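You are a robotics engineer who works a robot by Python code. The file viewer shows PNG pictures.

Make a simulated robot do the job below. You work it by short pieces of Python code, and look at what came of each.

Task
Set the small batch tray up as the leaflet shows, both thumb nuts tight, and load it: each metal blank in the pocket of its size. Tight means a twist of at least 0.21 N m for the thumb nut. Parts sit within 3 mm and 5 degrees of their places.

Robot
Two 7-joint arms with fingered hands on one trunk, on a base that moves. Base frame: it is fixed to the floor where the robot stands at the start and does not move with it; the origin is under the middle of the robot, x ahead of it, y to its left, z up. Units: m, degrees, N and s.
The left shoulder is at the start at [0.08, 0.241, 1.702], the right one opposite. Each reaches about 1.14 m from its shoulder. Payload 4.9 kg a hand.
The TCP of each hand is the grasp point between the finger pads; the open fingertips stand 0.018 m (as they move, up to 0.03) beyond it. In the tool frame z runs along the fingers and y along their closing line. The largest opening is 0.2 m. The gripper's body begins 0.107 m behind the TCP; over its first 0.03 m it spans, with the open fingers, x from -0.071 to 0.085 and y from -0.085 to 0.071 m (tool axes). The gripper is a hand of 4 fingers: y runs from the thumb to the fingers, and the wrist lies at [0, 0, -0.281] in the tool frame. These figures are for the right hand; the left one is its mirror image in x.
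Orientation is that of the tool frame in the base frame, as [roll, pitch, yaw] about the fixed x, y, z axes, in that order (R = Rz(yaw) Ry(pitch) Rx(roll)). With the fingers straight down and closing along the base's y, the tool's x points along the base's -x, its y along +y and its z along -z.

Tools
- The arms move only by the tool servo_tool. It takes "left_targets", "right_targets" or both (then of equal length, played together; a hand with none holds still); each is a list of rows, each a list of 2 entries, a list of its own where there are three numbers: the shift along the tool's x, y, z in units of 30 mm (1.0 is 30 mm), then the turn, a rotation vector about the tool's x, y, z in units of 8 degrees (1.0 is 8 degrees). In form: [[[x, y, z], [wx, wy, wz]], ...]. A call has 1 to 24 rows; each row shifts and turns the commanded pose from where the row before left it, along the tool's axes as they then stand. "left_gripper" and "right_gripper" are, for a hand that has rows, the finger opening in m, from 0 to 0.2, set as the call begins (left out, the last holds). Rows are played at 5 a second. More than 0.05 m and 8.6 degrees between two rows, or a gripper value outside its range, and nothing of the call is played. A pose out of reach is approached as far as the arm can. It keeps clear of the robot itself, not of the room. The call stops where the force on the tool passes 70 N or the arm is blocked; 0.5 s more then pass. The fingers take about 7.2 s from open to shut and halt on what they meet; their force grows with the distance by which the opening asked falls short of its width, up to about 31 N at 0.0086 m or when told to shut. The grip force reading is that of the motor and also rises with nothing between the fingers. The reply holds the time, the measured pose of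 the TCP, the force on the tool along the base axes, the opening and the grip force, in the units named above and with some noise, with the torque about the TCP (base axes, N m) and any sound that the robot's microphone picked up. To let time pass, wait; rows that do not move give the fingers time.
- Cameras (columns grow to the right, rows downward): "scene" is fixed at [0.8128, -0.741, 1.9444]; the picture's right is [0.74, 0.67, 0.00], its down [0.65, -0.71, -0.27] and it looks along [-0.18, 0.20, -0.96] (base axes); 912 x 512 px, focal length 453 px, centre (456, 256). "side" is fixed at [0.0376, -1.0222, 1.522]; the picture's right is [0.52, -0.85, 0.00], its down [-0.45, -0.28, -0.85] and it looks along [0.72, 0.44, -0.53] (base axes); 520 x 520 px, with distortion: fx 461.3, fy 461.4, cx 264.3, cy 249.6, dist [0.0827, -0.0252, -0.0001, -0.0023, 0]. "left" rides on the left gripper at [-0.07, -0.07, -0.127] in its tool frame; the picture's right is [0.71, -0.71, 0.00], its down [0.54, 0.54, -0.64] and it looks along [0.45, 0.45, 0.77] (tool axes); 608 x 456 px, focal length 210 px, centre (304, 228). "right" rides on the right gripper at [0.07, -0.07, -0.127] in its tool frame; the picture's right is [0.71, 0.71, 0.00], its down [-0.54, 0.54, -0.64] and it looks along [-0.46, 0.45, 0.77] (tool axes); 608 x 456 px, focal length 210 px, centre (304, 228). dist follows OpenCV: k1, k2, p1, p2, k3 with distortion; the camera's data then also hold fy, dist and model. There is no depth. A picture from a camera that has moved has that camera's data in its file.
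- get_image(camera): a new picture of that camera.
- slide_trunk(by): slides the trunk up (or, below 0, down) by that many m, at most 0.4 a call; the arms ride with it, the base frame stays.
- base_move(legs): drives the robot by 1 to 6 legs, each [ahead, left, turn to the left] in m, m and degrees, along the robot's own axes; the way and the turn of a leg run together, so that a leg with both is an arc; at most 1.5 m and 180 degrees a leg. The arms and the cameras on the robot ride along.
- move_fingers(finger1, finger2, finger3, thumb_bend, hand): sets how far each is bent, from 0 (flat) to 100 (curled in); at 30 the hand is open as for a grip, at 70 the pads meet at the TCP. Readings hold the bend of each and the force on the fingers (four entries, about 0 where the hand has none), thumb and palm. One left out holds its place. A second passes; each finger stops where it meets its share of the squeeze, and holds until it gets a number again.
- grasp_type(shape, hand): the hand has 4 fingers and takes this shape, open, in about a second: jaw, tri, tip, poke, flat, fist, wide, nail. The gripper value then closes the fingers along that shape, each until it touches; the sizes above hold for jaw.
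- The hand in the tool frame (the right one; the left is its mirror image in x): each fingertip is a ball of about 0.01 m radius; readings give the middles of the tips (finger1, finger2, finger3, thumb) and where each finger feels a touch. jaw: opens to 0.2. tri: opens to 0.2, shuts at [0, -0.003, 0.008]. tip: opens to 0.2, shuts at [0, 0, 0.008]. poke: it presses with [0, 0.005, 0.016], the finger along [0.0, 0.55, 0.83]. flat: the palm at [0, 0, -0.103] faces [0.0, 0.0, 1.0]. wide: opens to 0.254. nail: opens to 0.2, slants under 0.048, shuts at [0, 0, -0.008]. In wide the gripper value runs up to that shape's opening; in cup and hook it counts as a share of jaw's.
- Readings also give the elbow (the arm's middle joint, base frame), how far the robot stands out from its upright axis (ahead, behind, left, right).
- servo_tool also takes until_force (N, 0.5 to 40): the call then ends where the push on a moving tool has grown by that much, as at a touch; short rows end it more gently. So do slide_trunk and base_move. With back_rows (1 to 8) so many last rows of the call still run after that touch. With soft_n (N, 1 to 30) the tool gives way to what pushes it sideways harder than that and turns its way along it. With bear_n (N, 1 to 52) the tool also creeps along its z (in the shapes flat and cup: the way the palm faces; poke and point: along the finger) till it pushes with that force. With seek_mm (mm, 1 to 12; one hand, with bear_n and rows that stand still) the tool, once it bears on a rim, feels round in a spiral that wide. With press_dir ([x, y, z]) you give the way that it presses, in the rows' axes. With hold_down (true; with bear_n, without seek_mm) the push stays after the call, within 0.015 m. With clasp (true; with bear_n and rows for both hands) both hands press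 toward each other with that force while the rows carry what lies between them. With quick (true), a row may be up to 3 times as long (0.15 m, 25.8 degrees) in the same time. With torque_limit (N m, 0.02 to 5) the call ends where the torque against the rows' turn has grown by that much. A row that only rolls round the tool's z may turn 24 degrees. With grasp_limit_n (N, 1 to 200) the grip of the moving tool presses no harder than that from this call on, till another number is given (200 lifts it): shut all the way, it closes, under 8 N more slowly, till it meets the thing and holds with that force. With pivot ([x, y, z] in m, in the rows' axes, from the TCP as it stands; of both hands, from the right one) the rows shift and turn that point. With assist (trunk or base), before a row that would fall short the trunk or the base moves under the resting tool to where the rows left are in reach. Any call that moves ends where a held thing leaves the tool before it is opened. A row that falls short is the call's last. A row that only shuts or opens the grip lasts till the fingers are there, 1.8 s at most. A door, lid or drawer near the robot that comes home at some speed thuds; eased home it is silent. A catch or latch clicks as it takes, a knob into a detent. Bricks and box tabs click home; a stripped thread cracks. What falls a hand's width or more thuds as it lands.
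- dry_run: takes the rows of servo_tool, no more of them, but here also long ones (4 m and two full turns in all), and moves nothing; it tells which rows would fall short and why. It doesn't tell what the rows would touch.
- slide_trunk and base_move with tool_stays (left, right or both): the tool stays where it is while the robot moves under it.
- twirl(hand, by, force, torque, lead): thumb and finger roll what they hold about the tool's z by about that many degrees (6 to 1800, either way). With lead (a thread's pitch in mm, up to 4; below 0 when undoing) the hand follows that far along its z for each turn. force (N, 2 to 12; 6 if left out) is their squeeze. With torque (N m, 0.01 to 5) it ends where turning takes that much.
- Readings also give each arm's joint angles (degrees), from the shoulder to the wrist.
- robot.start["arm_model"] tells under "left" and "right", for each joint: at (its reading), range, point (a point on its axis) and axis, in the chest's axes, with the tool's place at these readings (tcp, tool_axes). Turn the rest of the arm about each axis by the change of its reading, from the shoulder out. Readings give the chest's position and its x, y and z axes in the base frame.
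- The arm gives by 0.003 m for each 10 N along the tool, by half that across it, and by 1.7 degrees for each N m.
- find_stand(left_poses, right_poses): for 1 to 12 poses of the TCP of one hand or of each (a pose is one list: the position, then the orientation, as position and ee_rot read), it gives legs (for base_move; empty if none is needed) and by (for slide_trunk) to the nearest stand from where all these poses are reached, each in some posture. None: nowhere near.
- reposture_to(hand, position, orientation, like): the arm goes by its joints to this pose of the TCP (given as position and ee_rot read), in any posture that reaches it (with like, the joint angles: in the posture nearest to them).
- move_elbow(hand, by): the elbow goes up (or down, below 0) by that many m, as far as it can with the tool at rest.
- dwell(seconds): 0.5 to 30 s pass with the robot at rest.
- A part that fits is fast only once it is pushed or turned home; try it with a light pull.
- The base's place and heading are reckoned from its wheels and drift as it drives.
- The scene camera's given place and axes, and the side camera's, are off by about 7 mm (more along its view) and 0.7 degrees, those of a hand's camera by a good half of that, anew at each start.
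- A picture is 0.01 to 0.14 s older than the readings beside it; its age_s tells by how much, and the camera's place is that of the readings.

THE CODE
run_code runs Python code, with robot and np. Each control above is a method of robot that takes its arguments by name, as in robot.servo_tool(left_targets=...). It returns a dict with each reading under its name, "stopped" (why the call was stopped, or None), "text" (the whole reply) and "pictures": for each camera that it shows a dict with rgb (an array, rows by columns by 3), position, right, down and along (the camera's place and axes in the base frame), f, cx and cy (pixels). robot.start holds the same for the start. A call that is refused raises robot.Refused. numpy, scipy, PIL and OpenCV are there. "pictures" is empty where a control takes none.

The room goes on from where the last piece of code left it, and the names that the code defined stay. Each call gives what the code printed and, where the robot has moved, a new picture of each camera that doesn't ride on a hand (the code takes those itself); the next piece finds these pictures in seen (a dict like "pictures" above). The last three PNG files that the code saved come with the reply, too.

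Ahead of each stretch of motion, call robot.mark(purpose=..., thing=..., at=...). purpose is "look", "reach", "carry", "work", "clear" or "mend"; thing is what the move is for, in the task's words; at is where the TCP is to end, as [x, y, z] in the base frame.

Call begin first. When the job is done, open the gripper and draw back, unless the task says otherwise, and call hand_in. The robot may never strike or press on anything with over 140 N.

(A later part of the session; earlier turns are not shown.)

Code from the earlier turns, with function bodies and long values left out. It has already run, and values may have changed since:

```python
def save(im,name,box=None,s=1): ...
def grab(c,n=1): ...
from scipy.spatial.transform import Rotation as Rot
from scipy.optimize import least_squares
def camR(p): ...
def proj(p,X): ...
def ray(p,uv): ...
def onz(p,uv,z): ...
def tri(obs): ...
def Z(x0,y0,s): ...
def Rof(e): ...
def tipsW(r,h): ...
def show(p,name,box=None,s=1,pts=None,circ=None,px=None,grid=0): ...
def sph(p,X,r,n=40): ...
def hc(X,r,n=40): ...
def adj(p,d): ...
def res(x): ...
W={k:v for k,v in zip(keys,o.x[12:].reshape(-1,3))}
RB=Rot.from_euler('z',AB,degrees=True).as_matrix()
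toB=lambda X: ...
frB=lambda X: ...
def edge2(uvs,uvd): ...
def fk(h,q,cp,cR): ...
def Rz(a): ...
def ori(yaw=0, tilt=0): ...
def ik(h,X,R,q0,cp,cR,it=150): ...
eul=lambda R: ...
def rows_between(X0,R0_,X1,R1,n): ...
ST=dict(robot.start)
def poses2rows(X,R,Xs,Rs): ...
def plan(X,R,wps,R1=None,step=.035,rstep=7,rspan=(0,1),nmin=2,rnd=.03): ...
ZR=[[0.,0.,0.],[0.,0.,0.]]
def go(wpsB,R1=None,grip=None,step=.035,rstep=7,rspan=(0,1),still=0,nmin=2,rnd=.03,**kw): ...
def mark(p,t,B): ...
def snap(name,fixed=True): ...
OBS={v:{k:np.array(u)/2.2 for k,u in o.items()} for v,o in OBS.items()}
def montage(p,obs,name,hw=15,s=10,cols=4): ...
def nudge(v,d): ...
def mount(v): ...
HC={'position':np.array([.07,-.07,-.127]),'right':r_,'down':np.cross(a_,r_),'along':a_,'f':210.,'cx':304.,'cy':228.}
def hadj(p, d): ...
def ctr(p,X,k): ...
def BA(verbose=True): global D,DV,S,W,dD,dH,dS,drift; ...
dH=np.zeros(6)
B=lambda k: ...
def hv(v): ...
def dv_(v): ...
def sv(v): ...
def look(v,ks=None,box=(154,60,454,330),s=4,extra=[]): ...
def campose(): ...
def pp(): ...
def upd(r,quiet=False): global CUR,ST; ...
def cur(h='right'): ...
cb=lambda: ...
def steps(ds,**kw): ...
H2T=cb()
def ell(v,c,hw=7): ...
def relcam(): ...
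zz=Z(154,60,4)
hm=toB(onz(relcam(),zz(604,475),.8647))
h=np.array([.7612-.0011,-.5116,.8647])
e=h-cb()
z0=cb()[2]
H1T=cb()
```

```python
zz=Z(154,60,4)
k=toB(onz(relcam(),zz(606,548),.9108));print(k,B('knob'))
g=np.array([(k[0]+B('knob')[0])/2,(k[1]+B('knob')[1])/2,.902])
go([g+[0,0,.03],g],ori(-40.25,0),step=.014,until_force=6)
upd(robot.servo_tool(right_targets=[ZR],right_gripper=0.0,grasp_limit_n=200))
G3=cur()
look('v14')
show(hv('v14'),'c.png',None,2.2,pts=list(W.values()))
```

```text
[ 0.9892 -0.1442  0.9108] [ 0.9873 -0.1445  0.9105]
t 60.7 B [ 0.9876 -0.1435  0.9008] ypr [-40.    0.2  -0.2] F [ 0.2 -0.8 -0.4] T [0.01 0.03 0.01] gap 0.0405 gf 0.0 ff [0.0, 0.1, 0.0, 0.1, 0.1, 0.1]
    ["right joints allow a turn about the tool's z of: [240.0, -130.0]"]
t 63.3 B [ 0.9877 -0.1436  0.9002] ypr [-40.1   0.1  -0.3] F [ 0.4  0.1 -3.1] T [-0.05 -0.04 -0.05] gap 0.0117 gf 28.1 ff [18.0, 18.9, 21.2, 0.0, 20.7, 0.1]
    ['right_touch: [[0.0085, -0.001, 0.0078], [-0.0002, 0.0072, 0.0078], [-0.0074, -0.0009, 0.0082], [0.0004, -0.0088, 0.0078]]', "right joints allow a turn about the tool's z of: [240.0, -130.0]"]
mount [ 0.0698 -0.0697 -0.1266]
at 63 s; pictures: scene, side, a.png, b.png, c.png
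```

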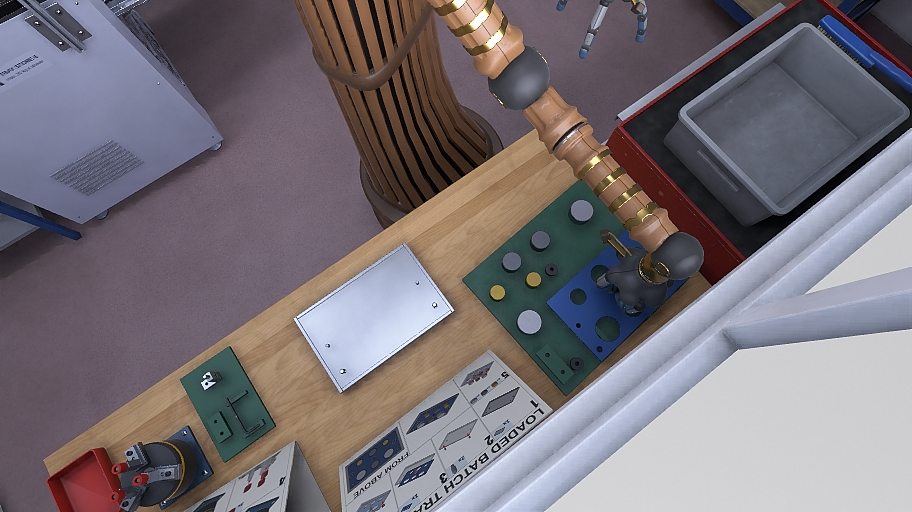

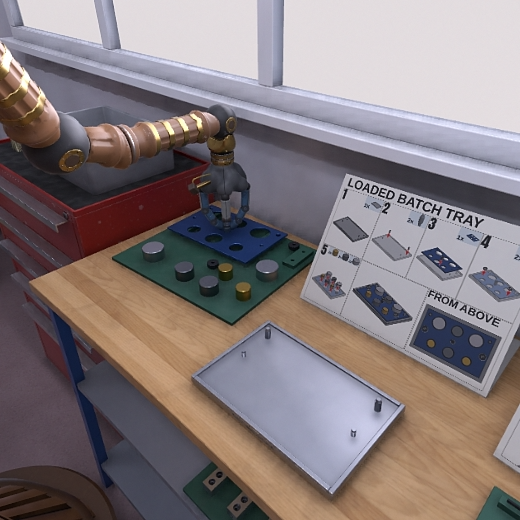

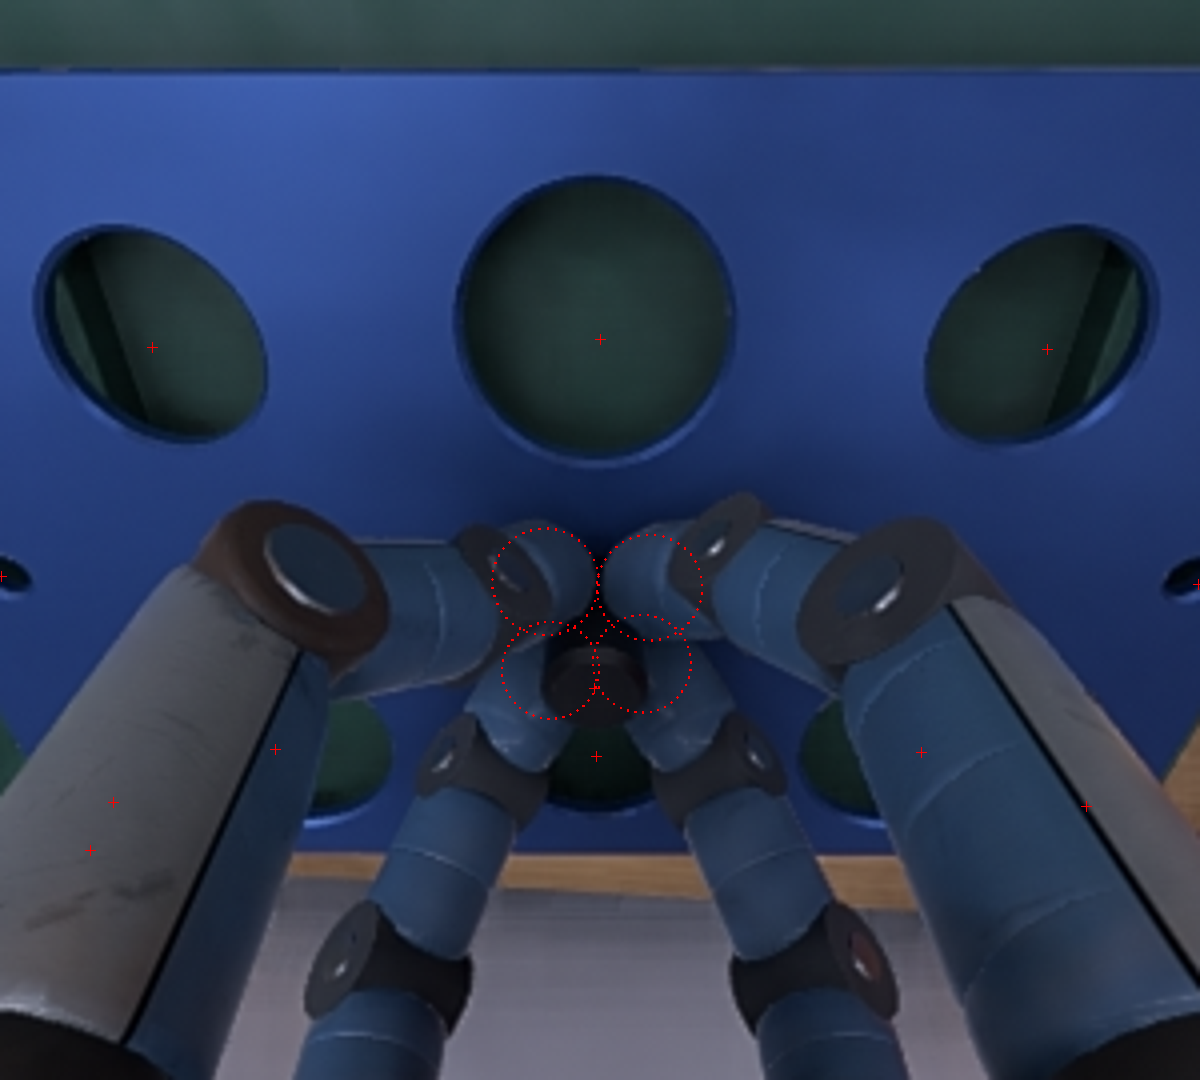

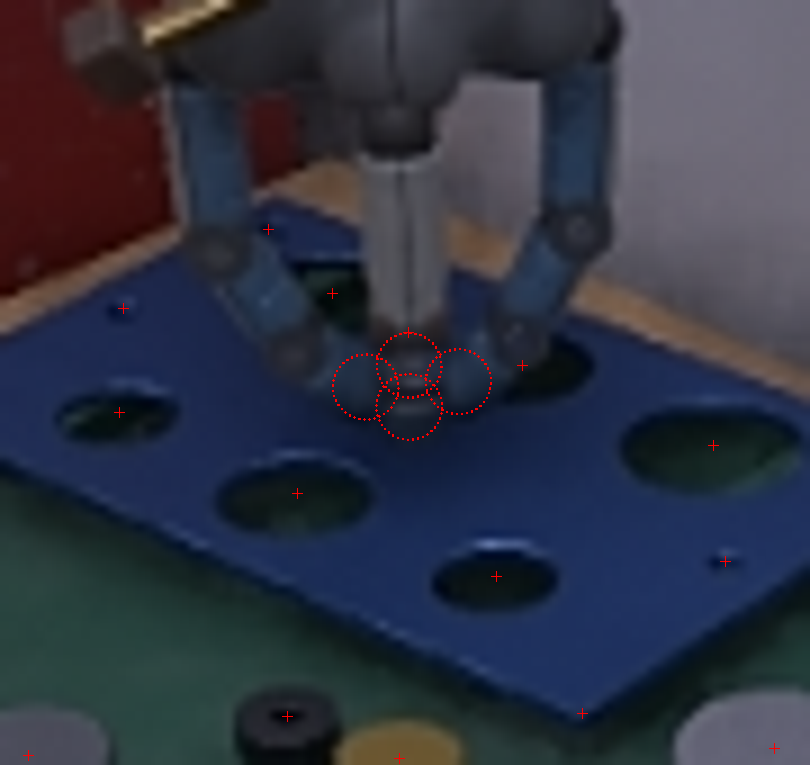

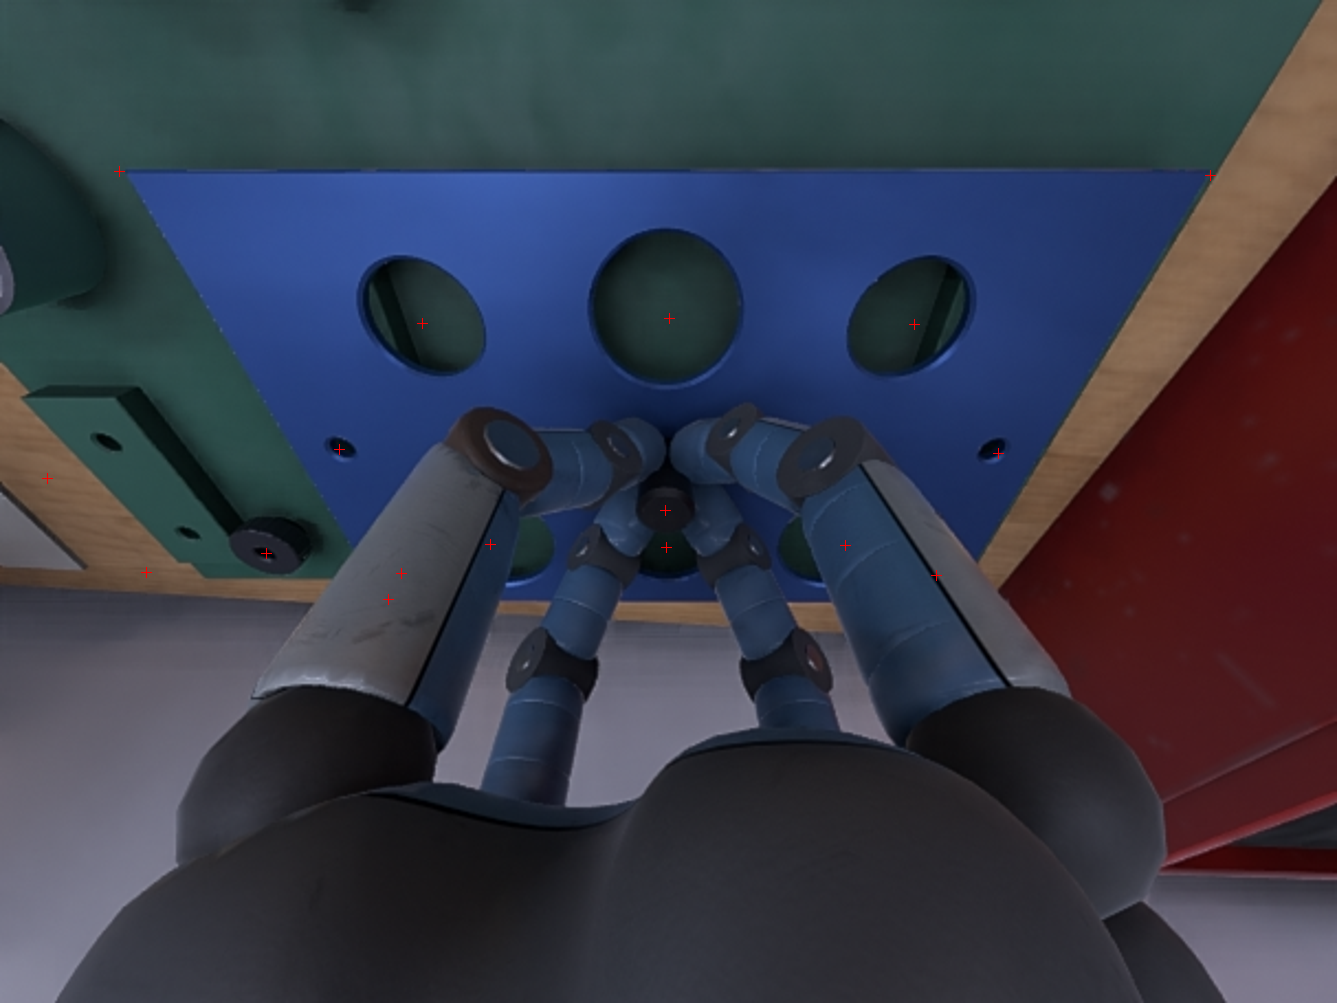

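```python
mark('carry','pocket plate',[.692,-.6385,.891])
go([cb()+[0,0,.02],cb()+[-.02,0,.055]],step=.012,still=1)
snap('v15')
show(hv('v15'),'c.png',None,2.2)
```

```text
t 65.4 B [ 0.9684 -0.1433  0.9571] ypr [-40.    0.1  -0.2] F [-0.2  0.3 -7. ] T [ 0.04 -0.03 -0.03] gap 0.0116 gf 30.6 ff [25.4, 26.7, 29.5, 0.0, 30.2, 0.0]
    ['right_touch: [[0.0082, -0.001, 0.0076], [0.0, 0.0058, 0.0063], [-0.0084, -0.0017, 0.0076], [-0.0004, -0.0107, 0.0077]]', "right joints allow a turn about the tool's z of: [250.0, -140.0]"]
at 65 s; pictures: scene, side, c.png
```

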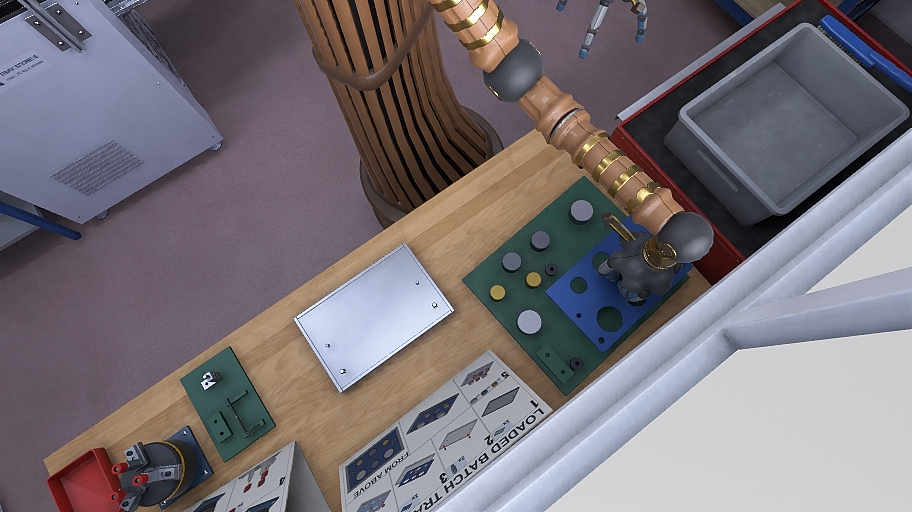

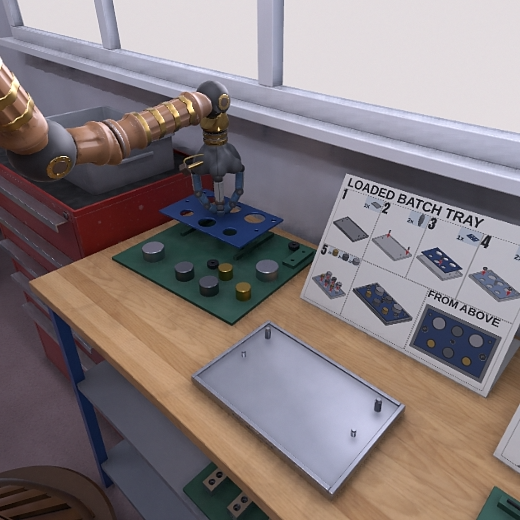

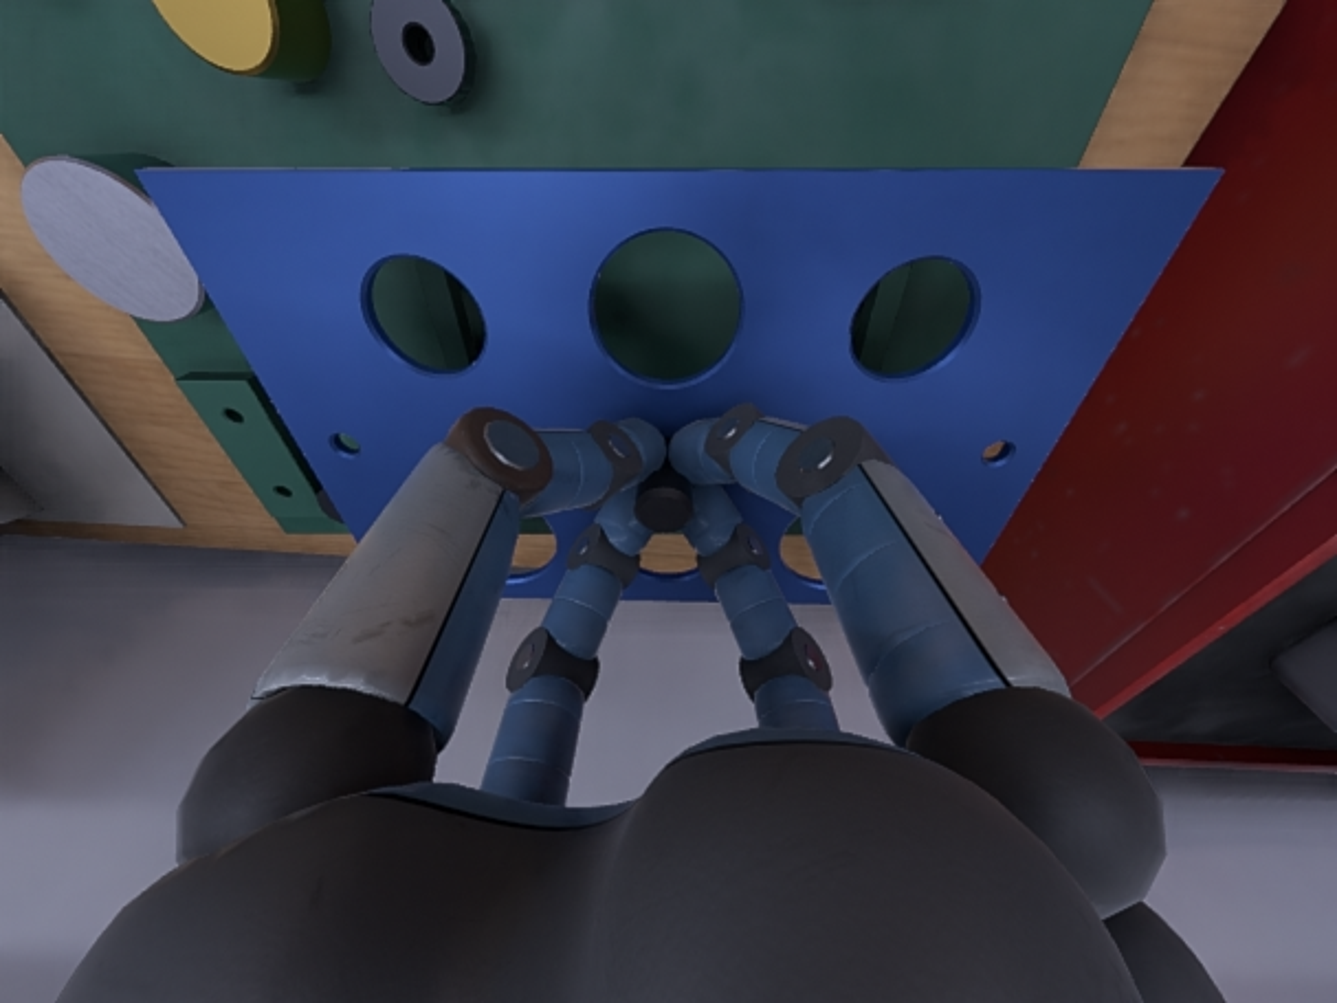

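```python
go([[.74,-.27,.96],[.692,-.58,.955],[.692,-.6385,.935]],ori(-45,0),step=.03,rnd=.12,still=1)
snap('v16')
show(hv('v16'),'c.png',None,2.2,pts=[W[k] for k in ['tc1','tc2','tc3','tc4','h1','h2','st1','st2']])
show(dv_('v16'),'b.png',(185,290,425,500),5.5)
show(sv('v16'),'a.png',(280,230,470,410),6)
```

```text
t 71.4 B [ 0.6913 -0.638   0.9343] ypr [-45.   -0.2  -0.1] F [ 0.3  0.2 -6.8] T [0.01 0.01 0.02] gap 0.0118 gf 31.1 ff [26.0, 24.7, 30.7, 0.0, 31.9, 0.0]
    ['right_touch: [[0.0073, -0.0021, 0.0068], [0.0001, 0.0055, 0.0073], [-0.0082, -0.0011, 0.0077], [0.0001, -0.01, 0.0086]]', "right joints allow a turn about the tool's z of: [250.0, -140.0]"]
at 71 s; pictures: scene, side, c.png, b.png, a.png
```

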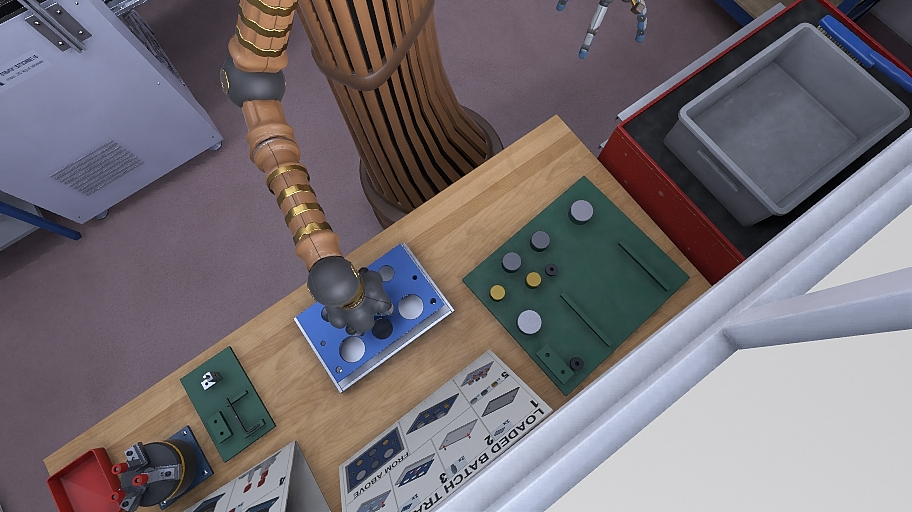

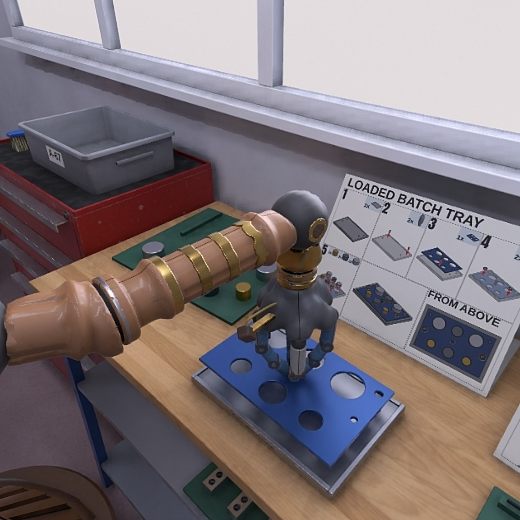

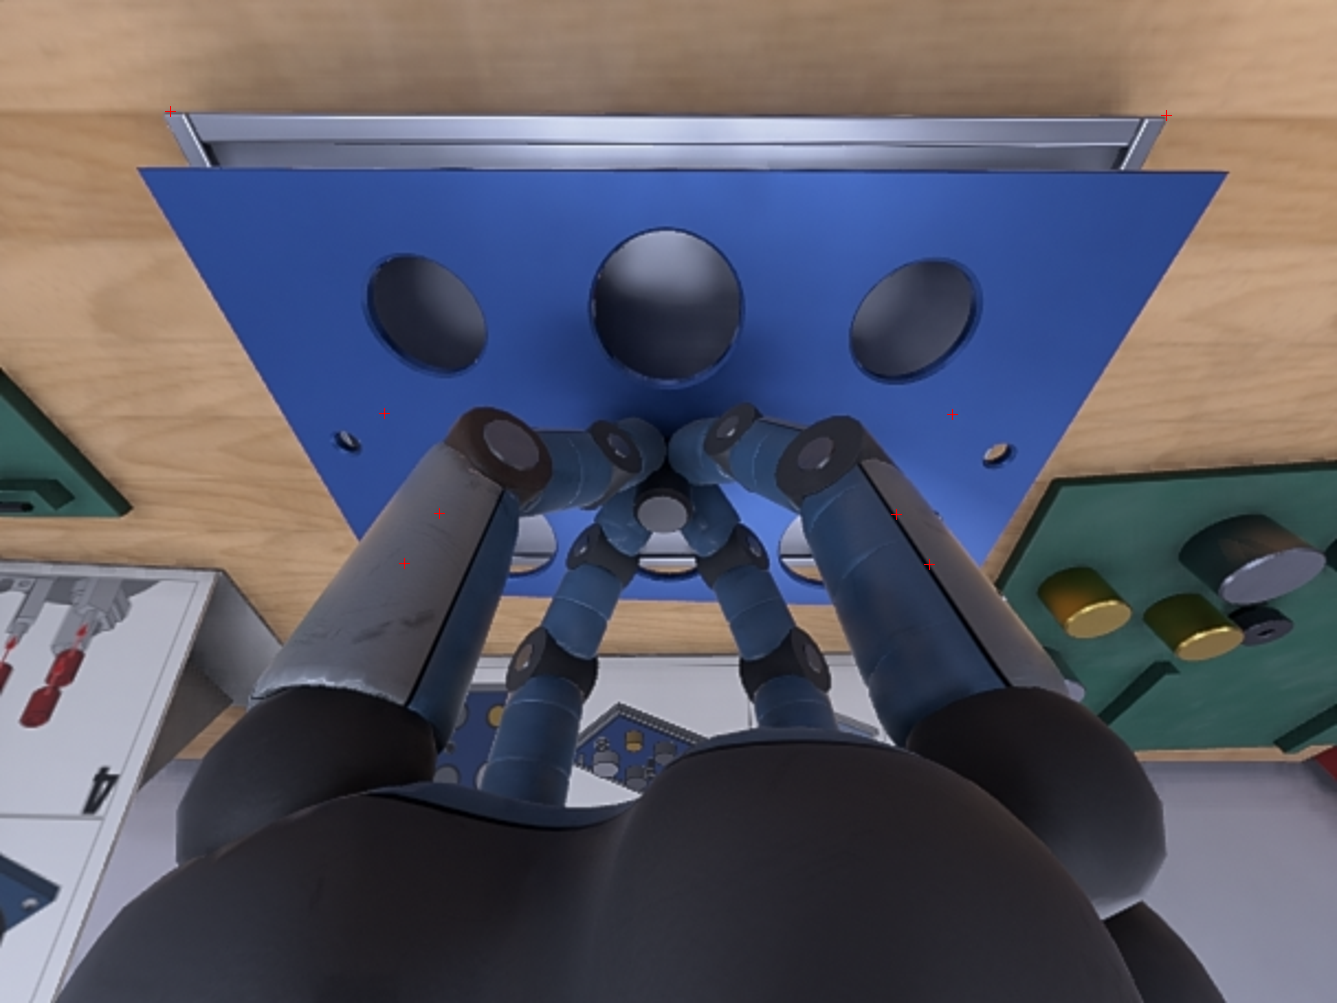

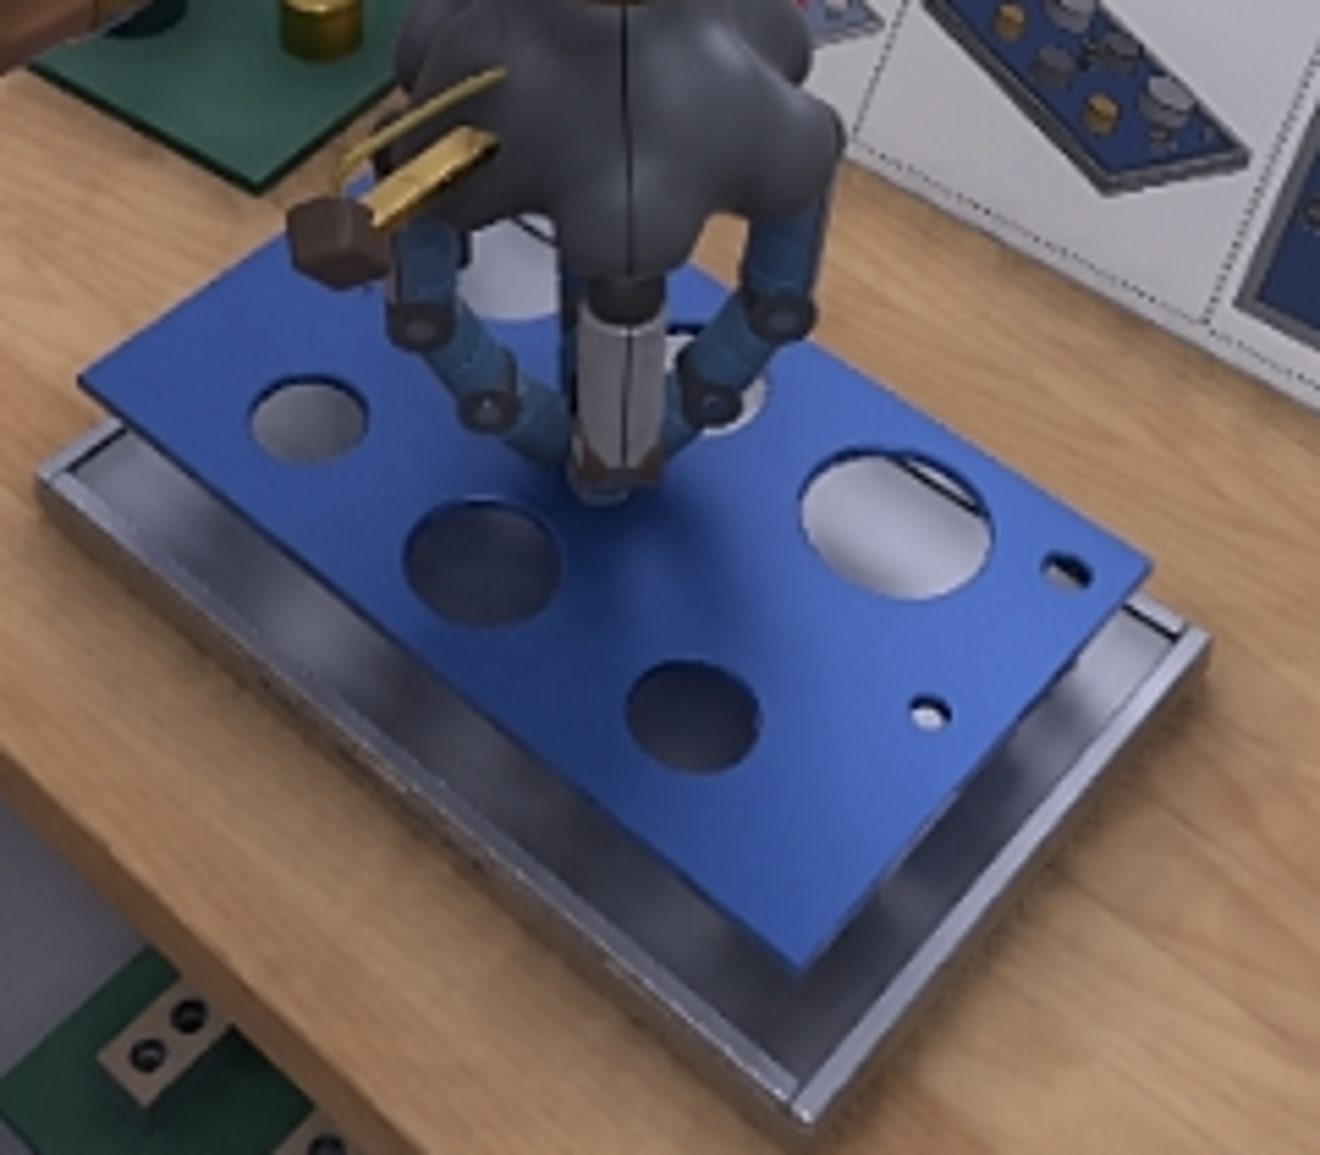

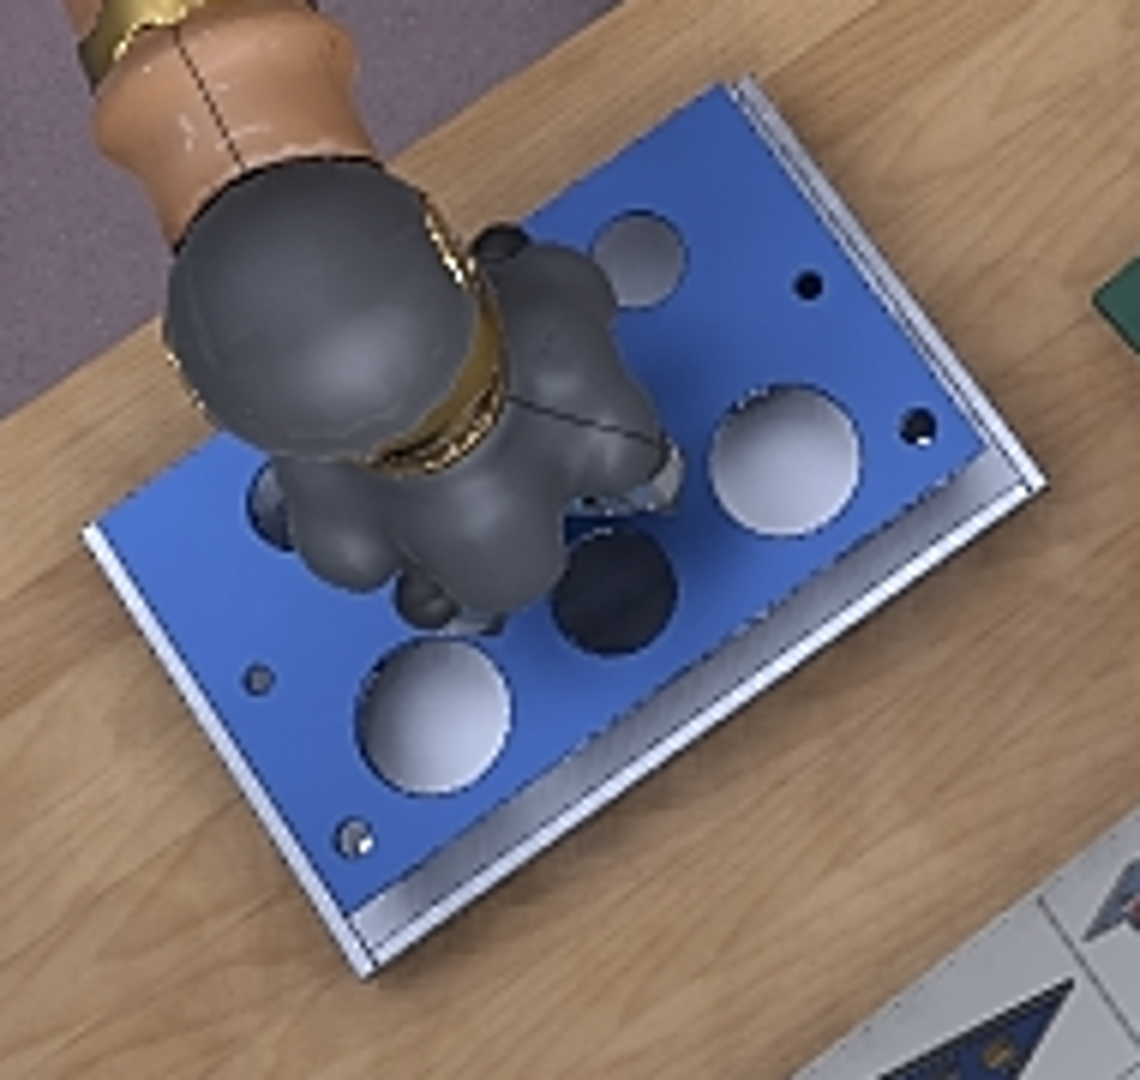

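```python
c0=(B('ps1')+B('ps2'))/2
for k in ['pS1','pM1','pS2','pL1','pM2','pL2','ps1','ps2','pd1','pd2','pc1','pc4','knob']: print(k,Rz(-4.75)@(B(k)-c0))
PM={'pS1':(-.051,-.078),'pM1':(-.051,0),'pS2':(-.051,.078),'pL1':(.050,-.080),'pM2':(.052,0),'pL2':(.050,.080),'ps1':(0,-.126),'ps2':(0,.126),'pd1':(.0695,-.128),'pd2':(.0695,.128),'pc1':(-.0885,-.1445),'pc2':(-.0885,.1445),'pc3':(.0885,.1445),'pc4':(.0885,-.1445)}
def plateX(x,k): return frB(x[:3]+Rot.from_rotvec(np.radians(x[3:])).as_matrix()@np.r_[PM[k],0])
def fitplate(obs,x0):
    f=lambda x:np.concatenate([(ctr(p,plateX(x,k),k)-uv) for p,k,uv in obs])
    o=least_squares(f,x0,loss='soft_l1',f_scale=.5,x_scale=[.001]*3+[.5]*3);print(o.x,'res',o.fun.round(1));return o.x
h22=lambda *a:np.array(a)/2.2
p=hv('v14');x=fitplate([(p,'ps1',h22(340,448)),(p,'ps2',h22(993,450)),(p,'pS1',h22(422,315.5)),(p,'pS2',h22(911,316)),(p,'pM1',h22(666,308)),(p,'pc1',h22(126,171)),(p,'pc2',h22(1210,171))],[.987,-.144,.877,0,0,4.7])
p=relcam();oh=[(p,'ps1',h22(346,442)),(p,'ps2',h22(999,455)),(p,'pS1',h22(425,315)),(p,'pS2',h22(916,321)),(p,'pM1',h22(667,308)),(p,'pc1',h22(138,168)),(p,'pc2',h22(1228,172))]
xh=fitplate(oh,[.69,-.638,.91,0,0,0])
print('tray corners rel',toB(onz(p,h22(167,111),.8675)),toB(onz(p,h22(1167,117),.8675)),B('tc4'),B('tc1'))
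s=sv('v16');d=dv_('v16');z1=Z(280,230,6);z2=Z(185,290,5.5)
of=[(s,'ps2',z1(808,285)),(s,'pd2',z1(918,426)),(s,'ps1',z1(259,679)),(s,'pd1',z1(353,838)),(s,'pL2',z1(785,460)),(s,'pL1',z1(433,716)),(s,'pM2',z1(614,592)),(s,'pS2',z1(637,259)),
(d,'ps1',z2(930,712)),(d,'pd1',z2(1067,570)),(d,'pL1',z2(896,523)),(d,'pS1',z2(694,715)),(d,'pM1',z2(483,561)),(d,'pS2',z2(309,418))]
xf=fitplate(of,[.69,-.638,.91,0,0,0])
print('tray',(B('st1')+B('st2'))/2,(B('h1')+B('h2'))/2,H1T,H2T)
```

```text
pS1 [-0.0478 -0.0784  0.    ]
pM1 [-0.0495  0.0001  0.    ]
pS2 [-0.0481  0.078  -0.    ]
pL1 [ 0.0504 -0.0806 -0.0001]
pM2 [ 0.052  -0.0007 -0.0001]
pL2 [ 0.0502  0.0799 -0.    ]
ps1 [-0.0003 -0.1261 -0.    ]
ps2 [0.0003 0.1261 0.    ]
pd1 [ 0.0701 -0.1279  0.    ]
pd2 [0.0698 0.1282 0.    ]
pc1 [-0.0871 -0.1452  0.0003]
pc4 [ 0.0924 -0.1437 -0.002 ]
knob [ 0.0013 -0.0008  0.0336]
[ 0.9872 -0.1445  0.8746  0.0024  0.4579  4.904 ] res [ 1.5  0.8 -0.7  0.6 -1.1 -2.5  1.1 -2.4 -0.  -0.1  0.   0.2 -0.   0.2]
[ 0.6904 -0.6382  0.9089  1.9153  0.502   0.0517] res [ 1.2  1.  -0.6  0.7 -0.9 -3.6  0.9 -3.8 -0.  -0.3  0.   0.2 -0.   0.3]
tray corners rel [ 0.5895 -0.7975  0.8675] [ 0.5905 -0.4781  0.8675] [ 0.59   -0.7961  0.8676] [ 0.5904 -0.4784  0.8674]
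[ 0.6892 -0.6375  0.9107  2.2364  0.5886  0.0534] res [ 0.2  0.   0.1  0.2 -0.2  0.4  0.1  0.2  0.1  0.3  0.   0.3 -0.   0.1 -0.8 -0.8  0.1 -0.3 -0.   0.4  0.2 -0.5 -1.4  0.7 -0.  -0.2 -1.2  0.1]
tray [ 0.6925 -0.6375  0.8771] [ 0.7619 -0.6377  0.8647] [ 0.7609 -0.5119  0.8873] [ 0.7603 -0.7667  0.8864]
at 71 s; pictures: none, as the robot has not moved
```

```python
PM.update({'pS1':(-.048,-.078),'pS2':(-.048,.078),'pM1':(-.05,0),'pd1':(.07,-.128),'pd2':(.07,.128),'pc1':(-.088,-.144),'pc2':(-.088,.144)})
xh=fitplate(oh,xh);xf=fitplate(of,xf)
x=(xh+xf)/2
X,R=cur();Rc=RB@Rot.from_rotvec(np.radians([-x[3],-x[4]*.5,-x[5]-.05])).as_matrix()@RB.T
tgt=np.array([.6918,-.638,.897])
Xn=frB(tgt)+Rc@(X-frB(x[:3]));print(toB(Xn))
go([toB(Xn)],Rc@R,step=.006,still=1)
snap('v17')
xx=np.r_[tgt,0,0,0];Pp=[plateX(xx,k) for k in PM]
show(hv('v17'),'c.png',None,2.2,pts=Pp+[W[k] for k in ['tc1','tc4']])
show(dv_('v17'),'b.png',(290,350,425,500),8,pts=Pp)
show(sv('v17'),'a.png',(280,230,470,410),6,pts=Pp)
```

```text
[ 0.6897 -0.6382  0.9092  1.9277  0.574   0.0351] res [ 0.6  0.4 -0.1  0.2 -0.1 -0.1 -0.1 -0.2 -0.   0.3 -0.  -0.3 -0.  -0.1]
[ 0.6886 -0.6374  0.91    2.0169  0.1998  0.1385] res [ 0.1 -0.1  0.1  0.1 -0.2  0.2  0.1  0.3 -0.   0.1 -0.   0.1 -0.1 -0.1 -0.2  0.1 -0.  -0.1 -0.1  0.2 -0.  -0.3 -0.4 -0.   0.2  0.1 -0.2 -0. ]
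[ 0.6939 -0.6374  0.9217]
t 72.9 B [ 0.6931 -0.6377  0.9212] ypr [-45.4  -0.3  -2.1] F [ 0.1 -0.2 -6.9] T [ 0.05 -0.03 -0.03] gap 0.0118 gf 30.3 ff [26.4, 24.4, 31.3, 0.1, 33.0, 0.0]
    ['right_touch: [[0.0081, -0.0023, 0.008], [0.0001, 0.0054, 0.0064], [-0.0079, -0.0022, 0.008], [0.0003, -0.0104, 0.0073]]', "right joints allow a turn about the tool's z of: [250.0, -150.0]"]
at 73 s; pictures: scene, side, c.png, b.png, a.png
```

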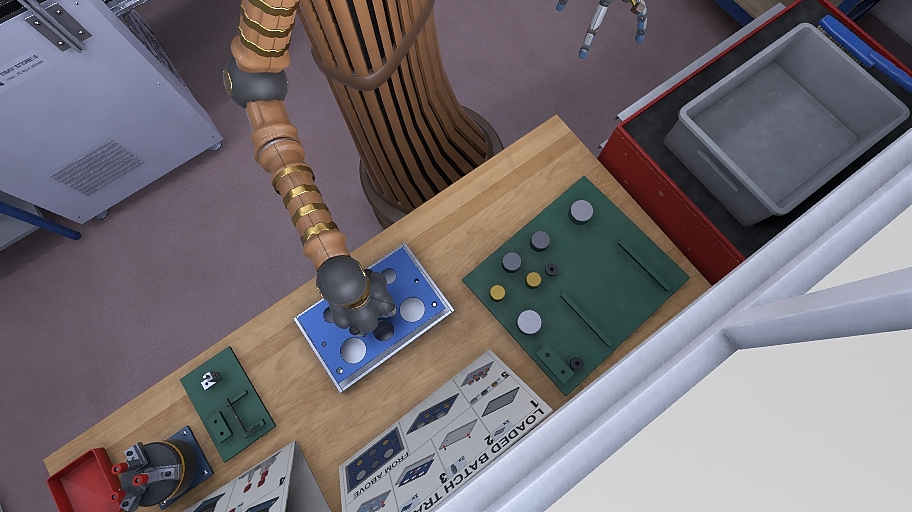

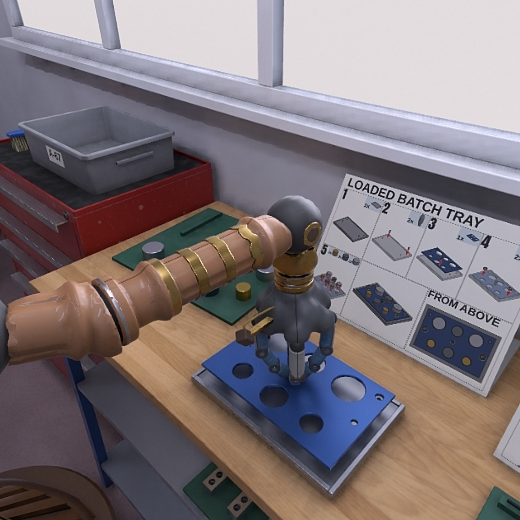

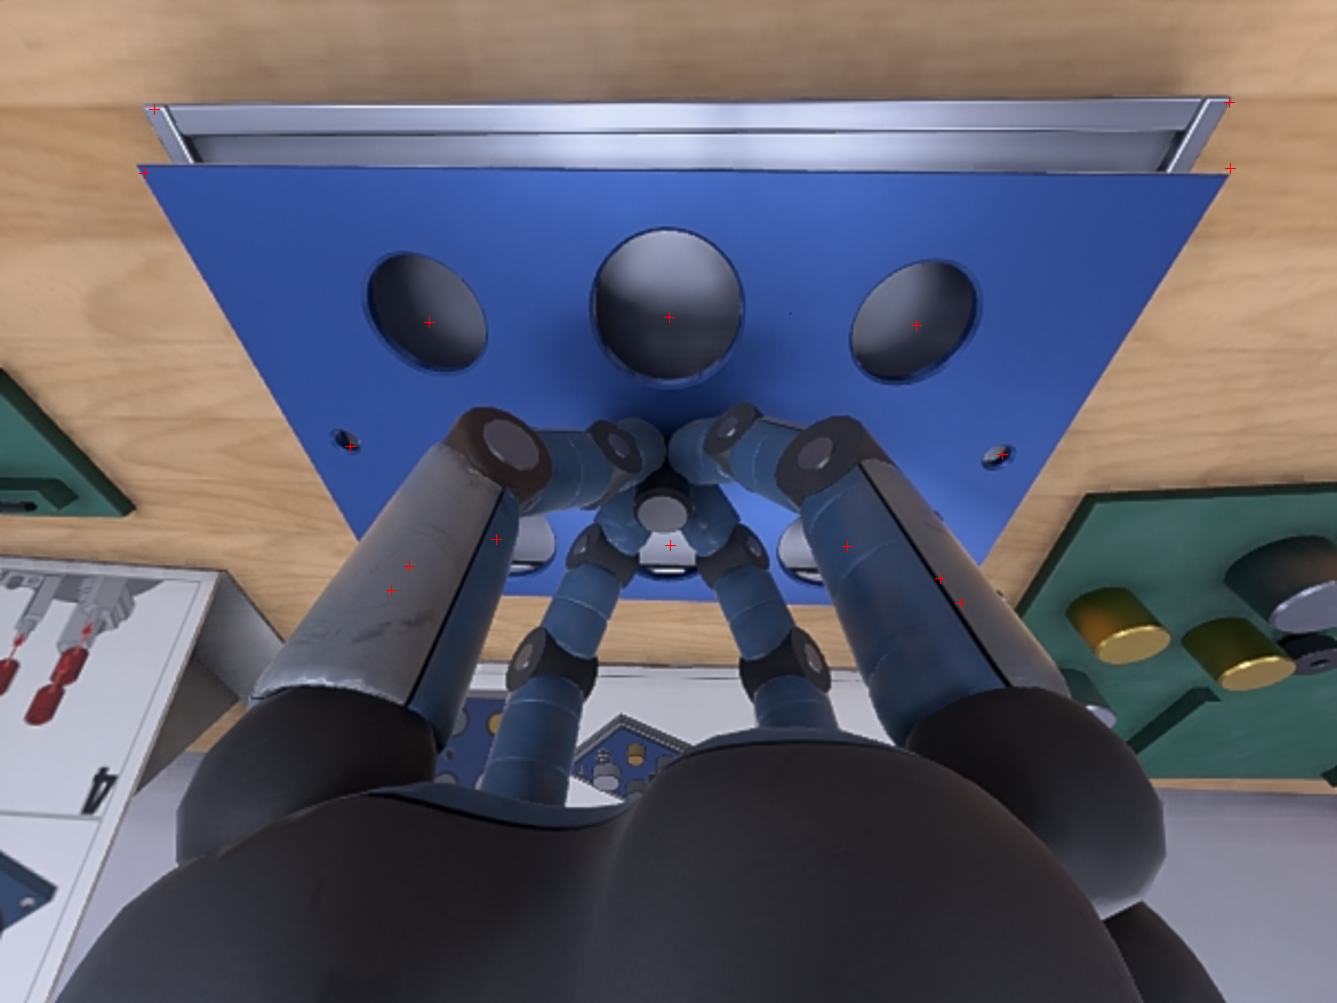

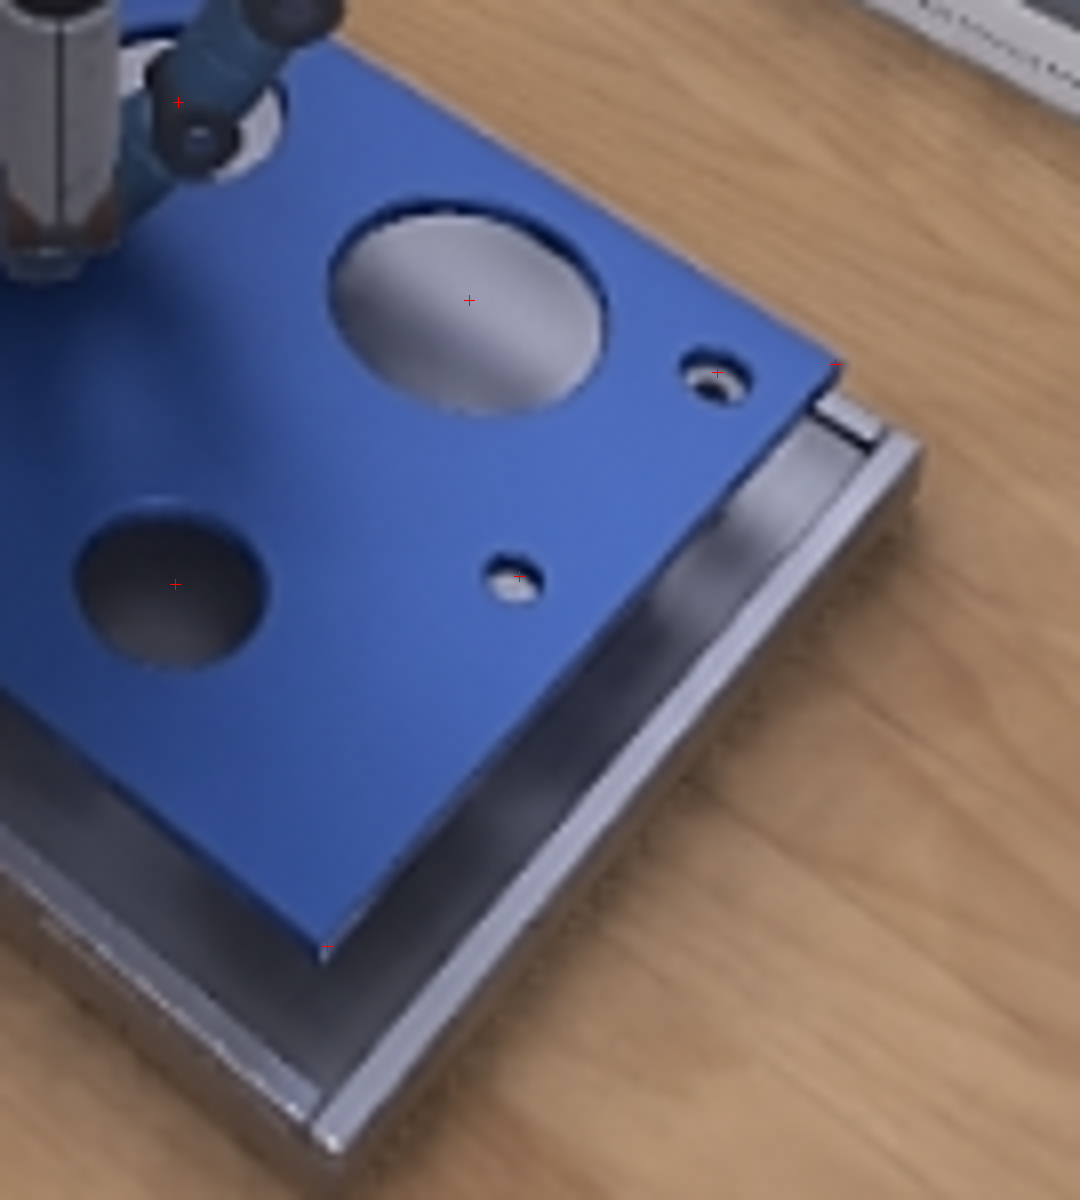

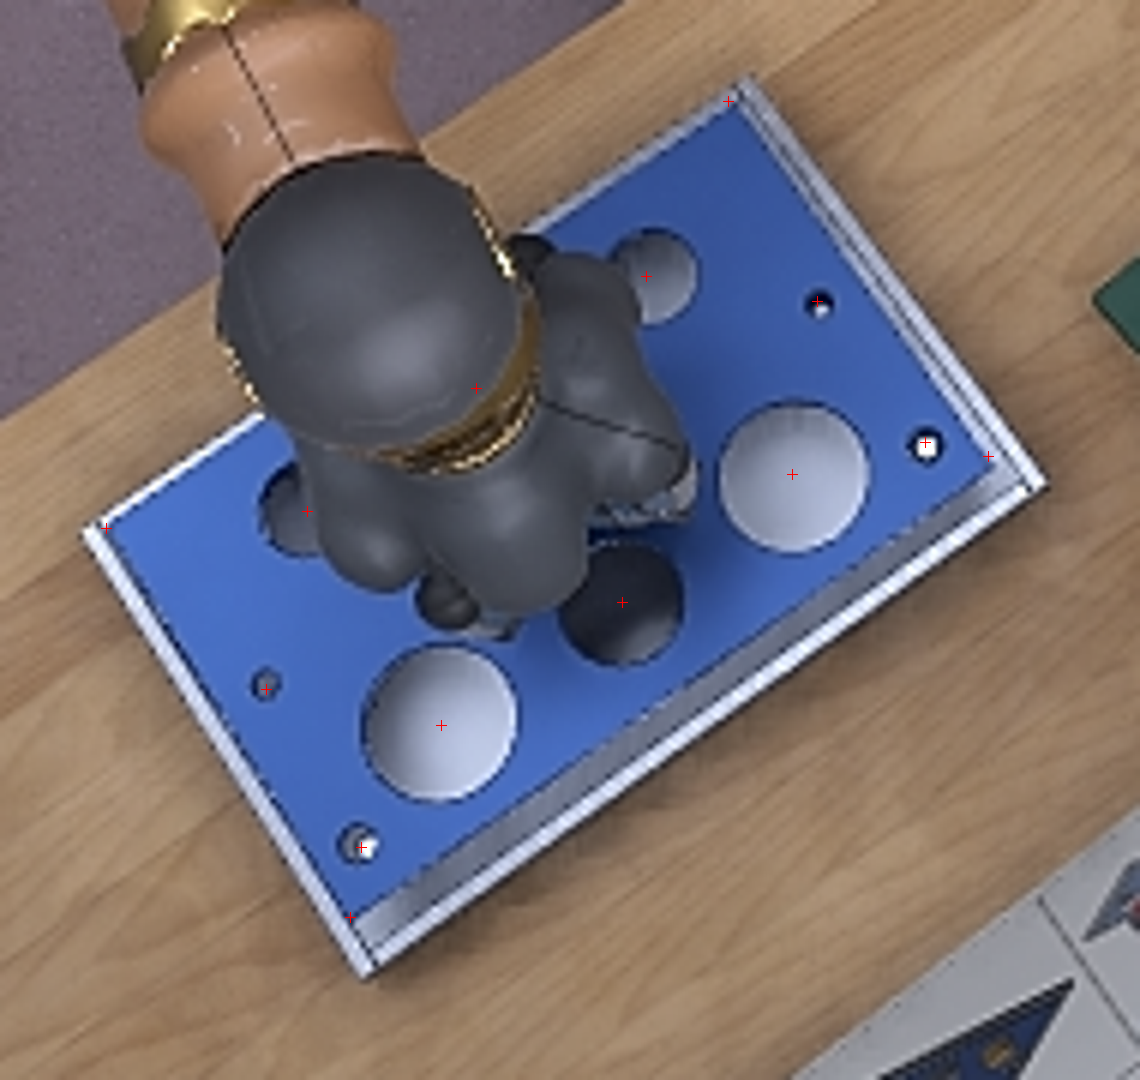

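```python
X,R=cur();R1=Rz(.7)@R
Xs=[X+frB([.0005,0,-.002*(i+1)]) for i in range(15)]
upd(robot.servo_tool(right_targets=poses2rows(X,R,Xs,[R1]*15),until_force=6))
snap('v18')
xx=np.r_[.6918,-.638,.8687,0,0,0];Pp=[plateX(xx,k) for k in PM]
show(hv('v18'),'c.png',None,2.2,pts=Pp+[W[k] for k in ['tc1','tc4']])
show(dv_('v18'),'b.png',(185,290,425,500),5.5,pts=Pp)
```

```text
t 76.6 B [ 0.694  -0.6374  0.8941] ypr [-44.6  -0.3  -2. ] F [ 0.7 -0.2 -5.1] T [ 0.02 -0.01 -0.02] gap 0.0118 gf 30.5 ff [26.3, 23.7, 31.4, 0.0, 33.0, 0.0]
    ['right_touch: [[0.0077, -0.002, 0.0068], [0.0, 0.0064, 0.0067], [-0.0081, -0.0022, 0.0075], [0.0002, -0.0101, 0.0067]]', "right joints allow a turn about the tool's z of: [250.0, -150.0]", "stopped in row 15 (right hand): the force on the tool changed by as much as was asked; the commanded pose now lies on the row's line, as far along as the tool got"]
at 77 s; pictures: scene, side, c.png, b.png
```

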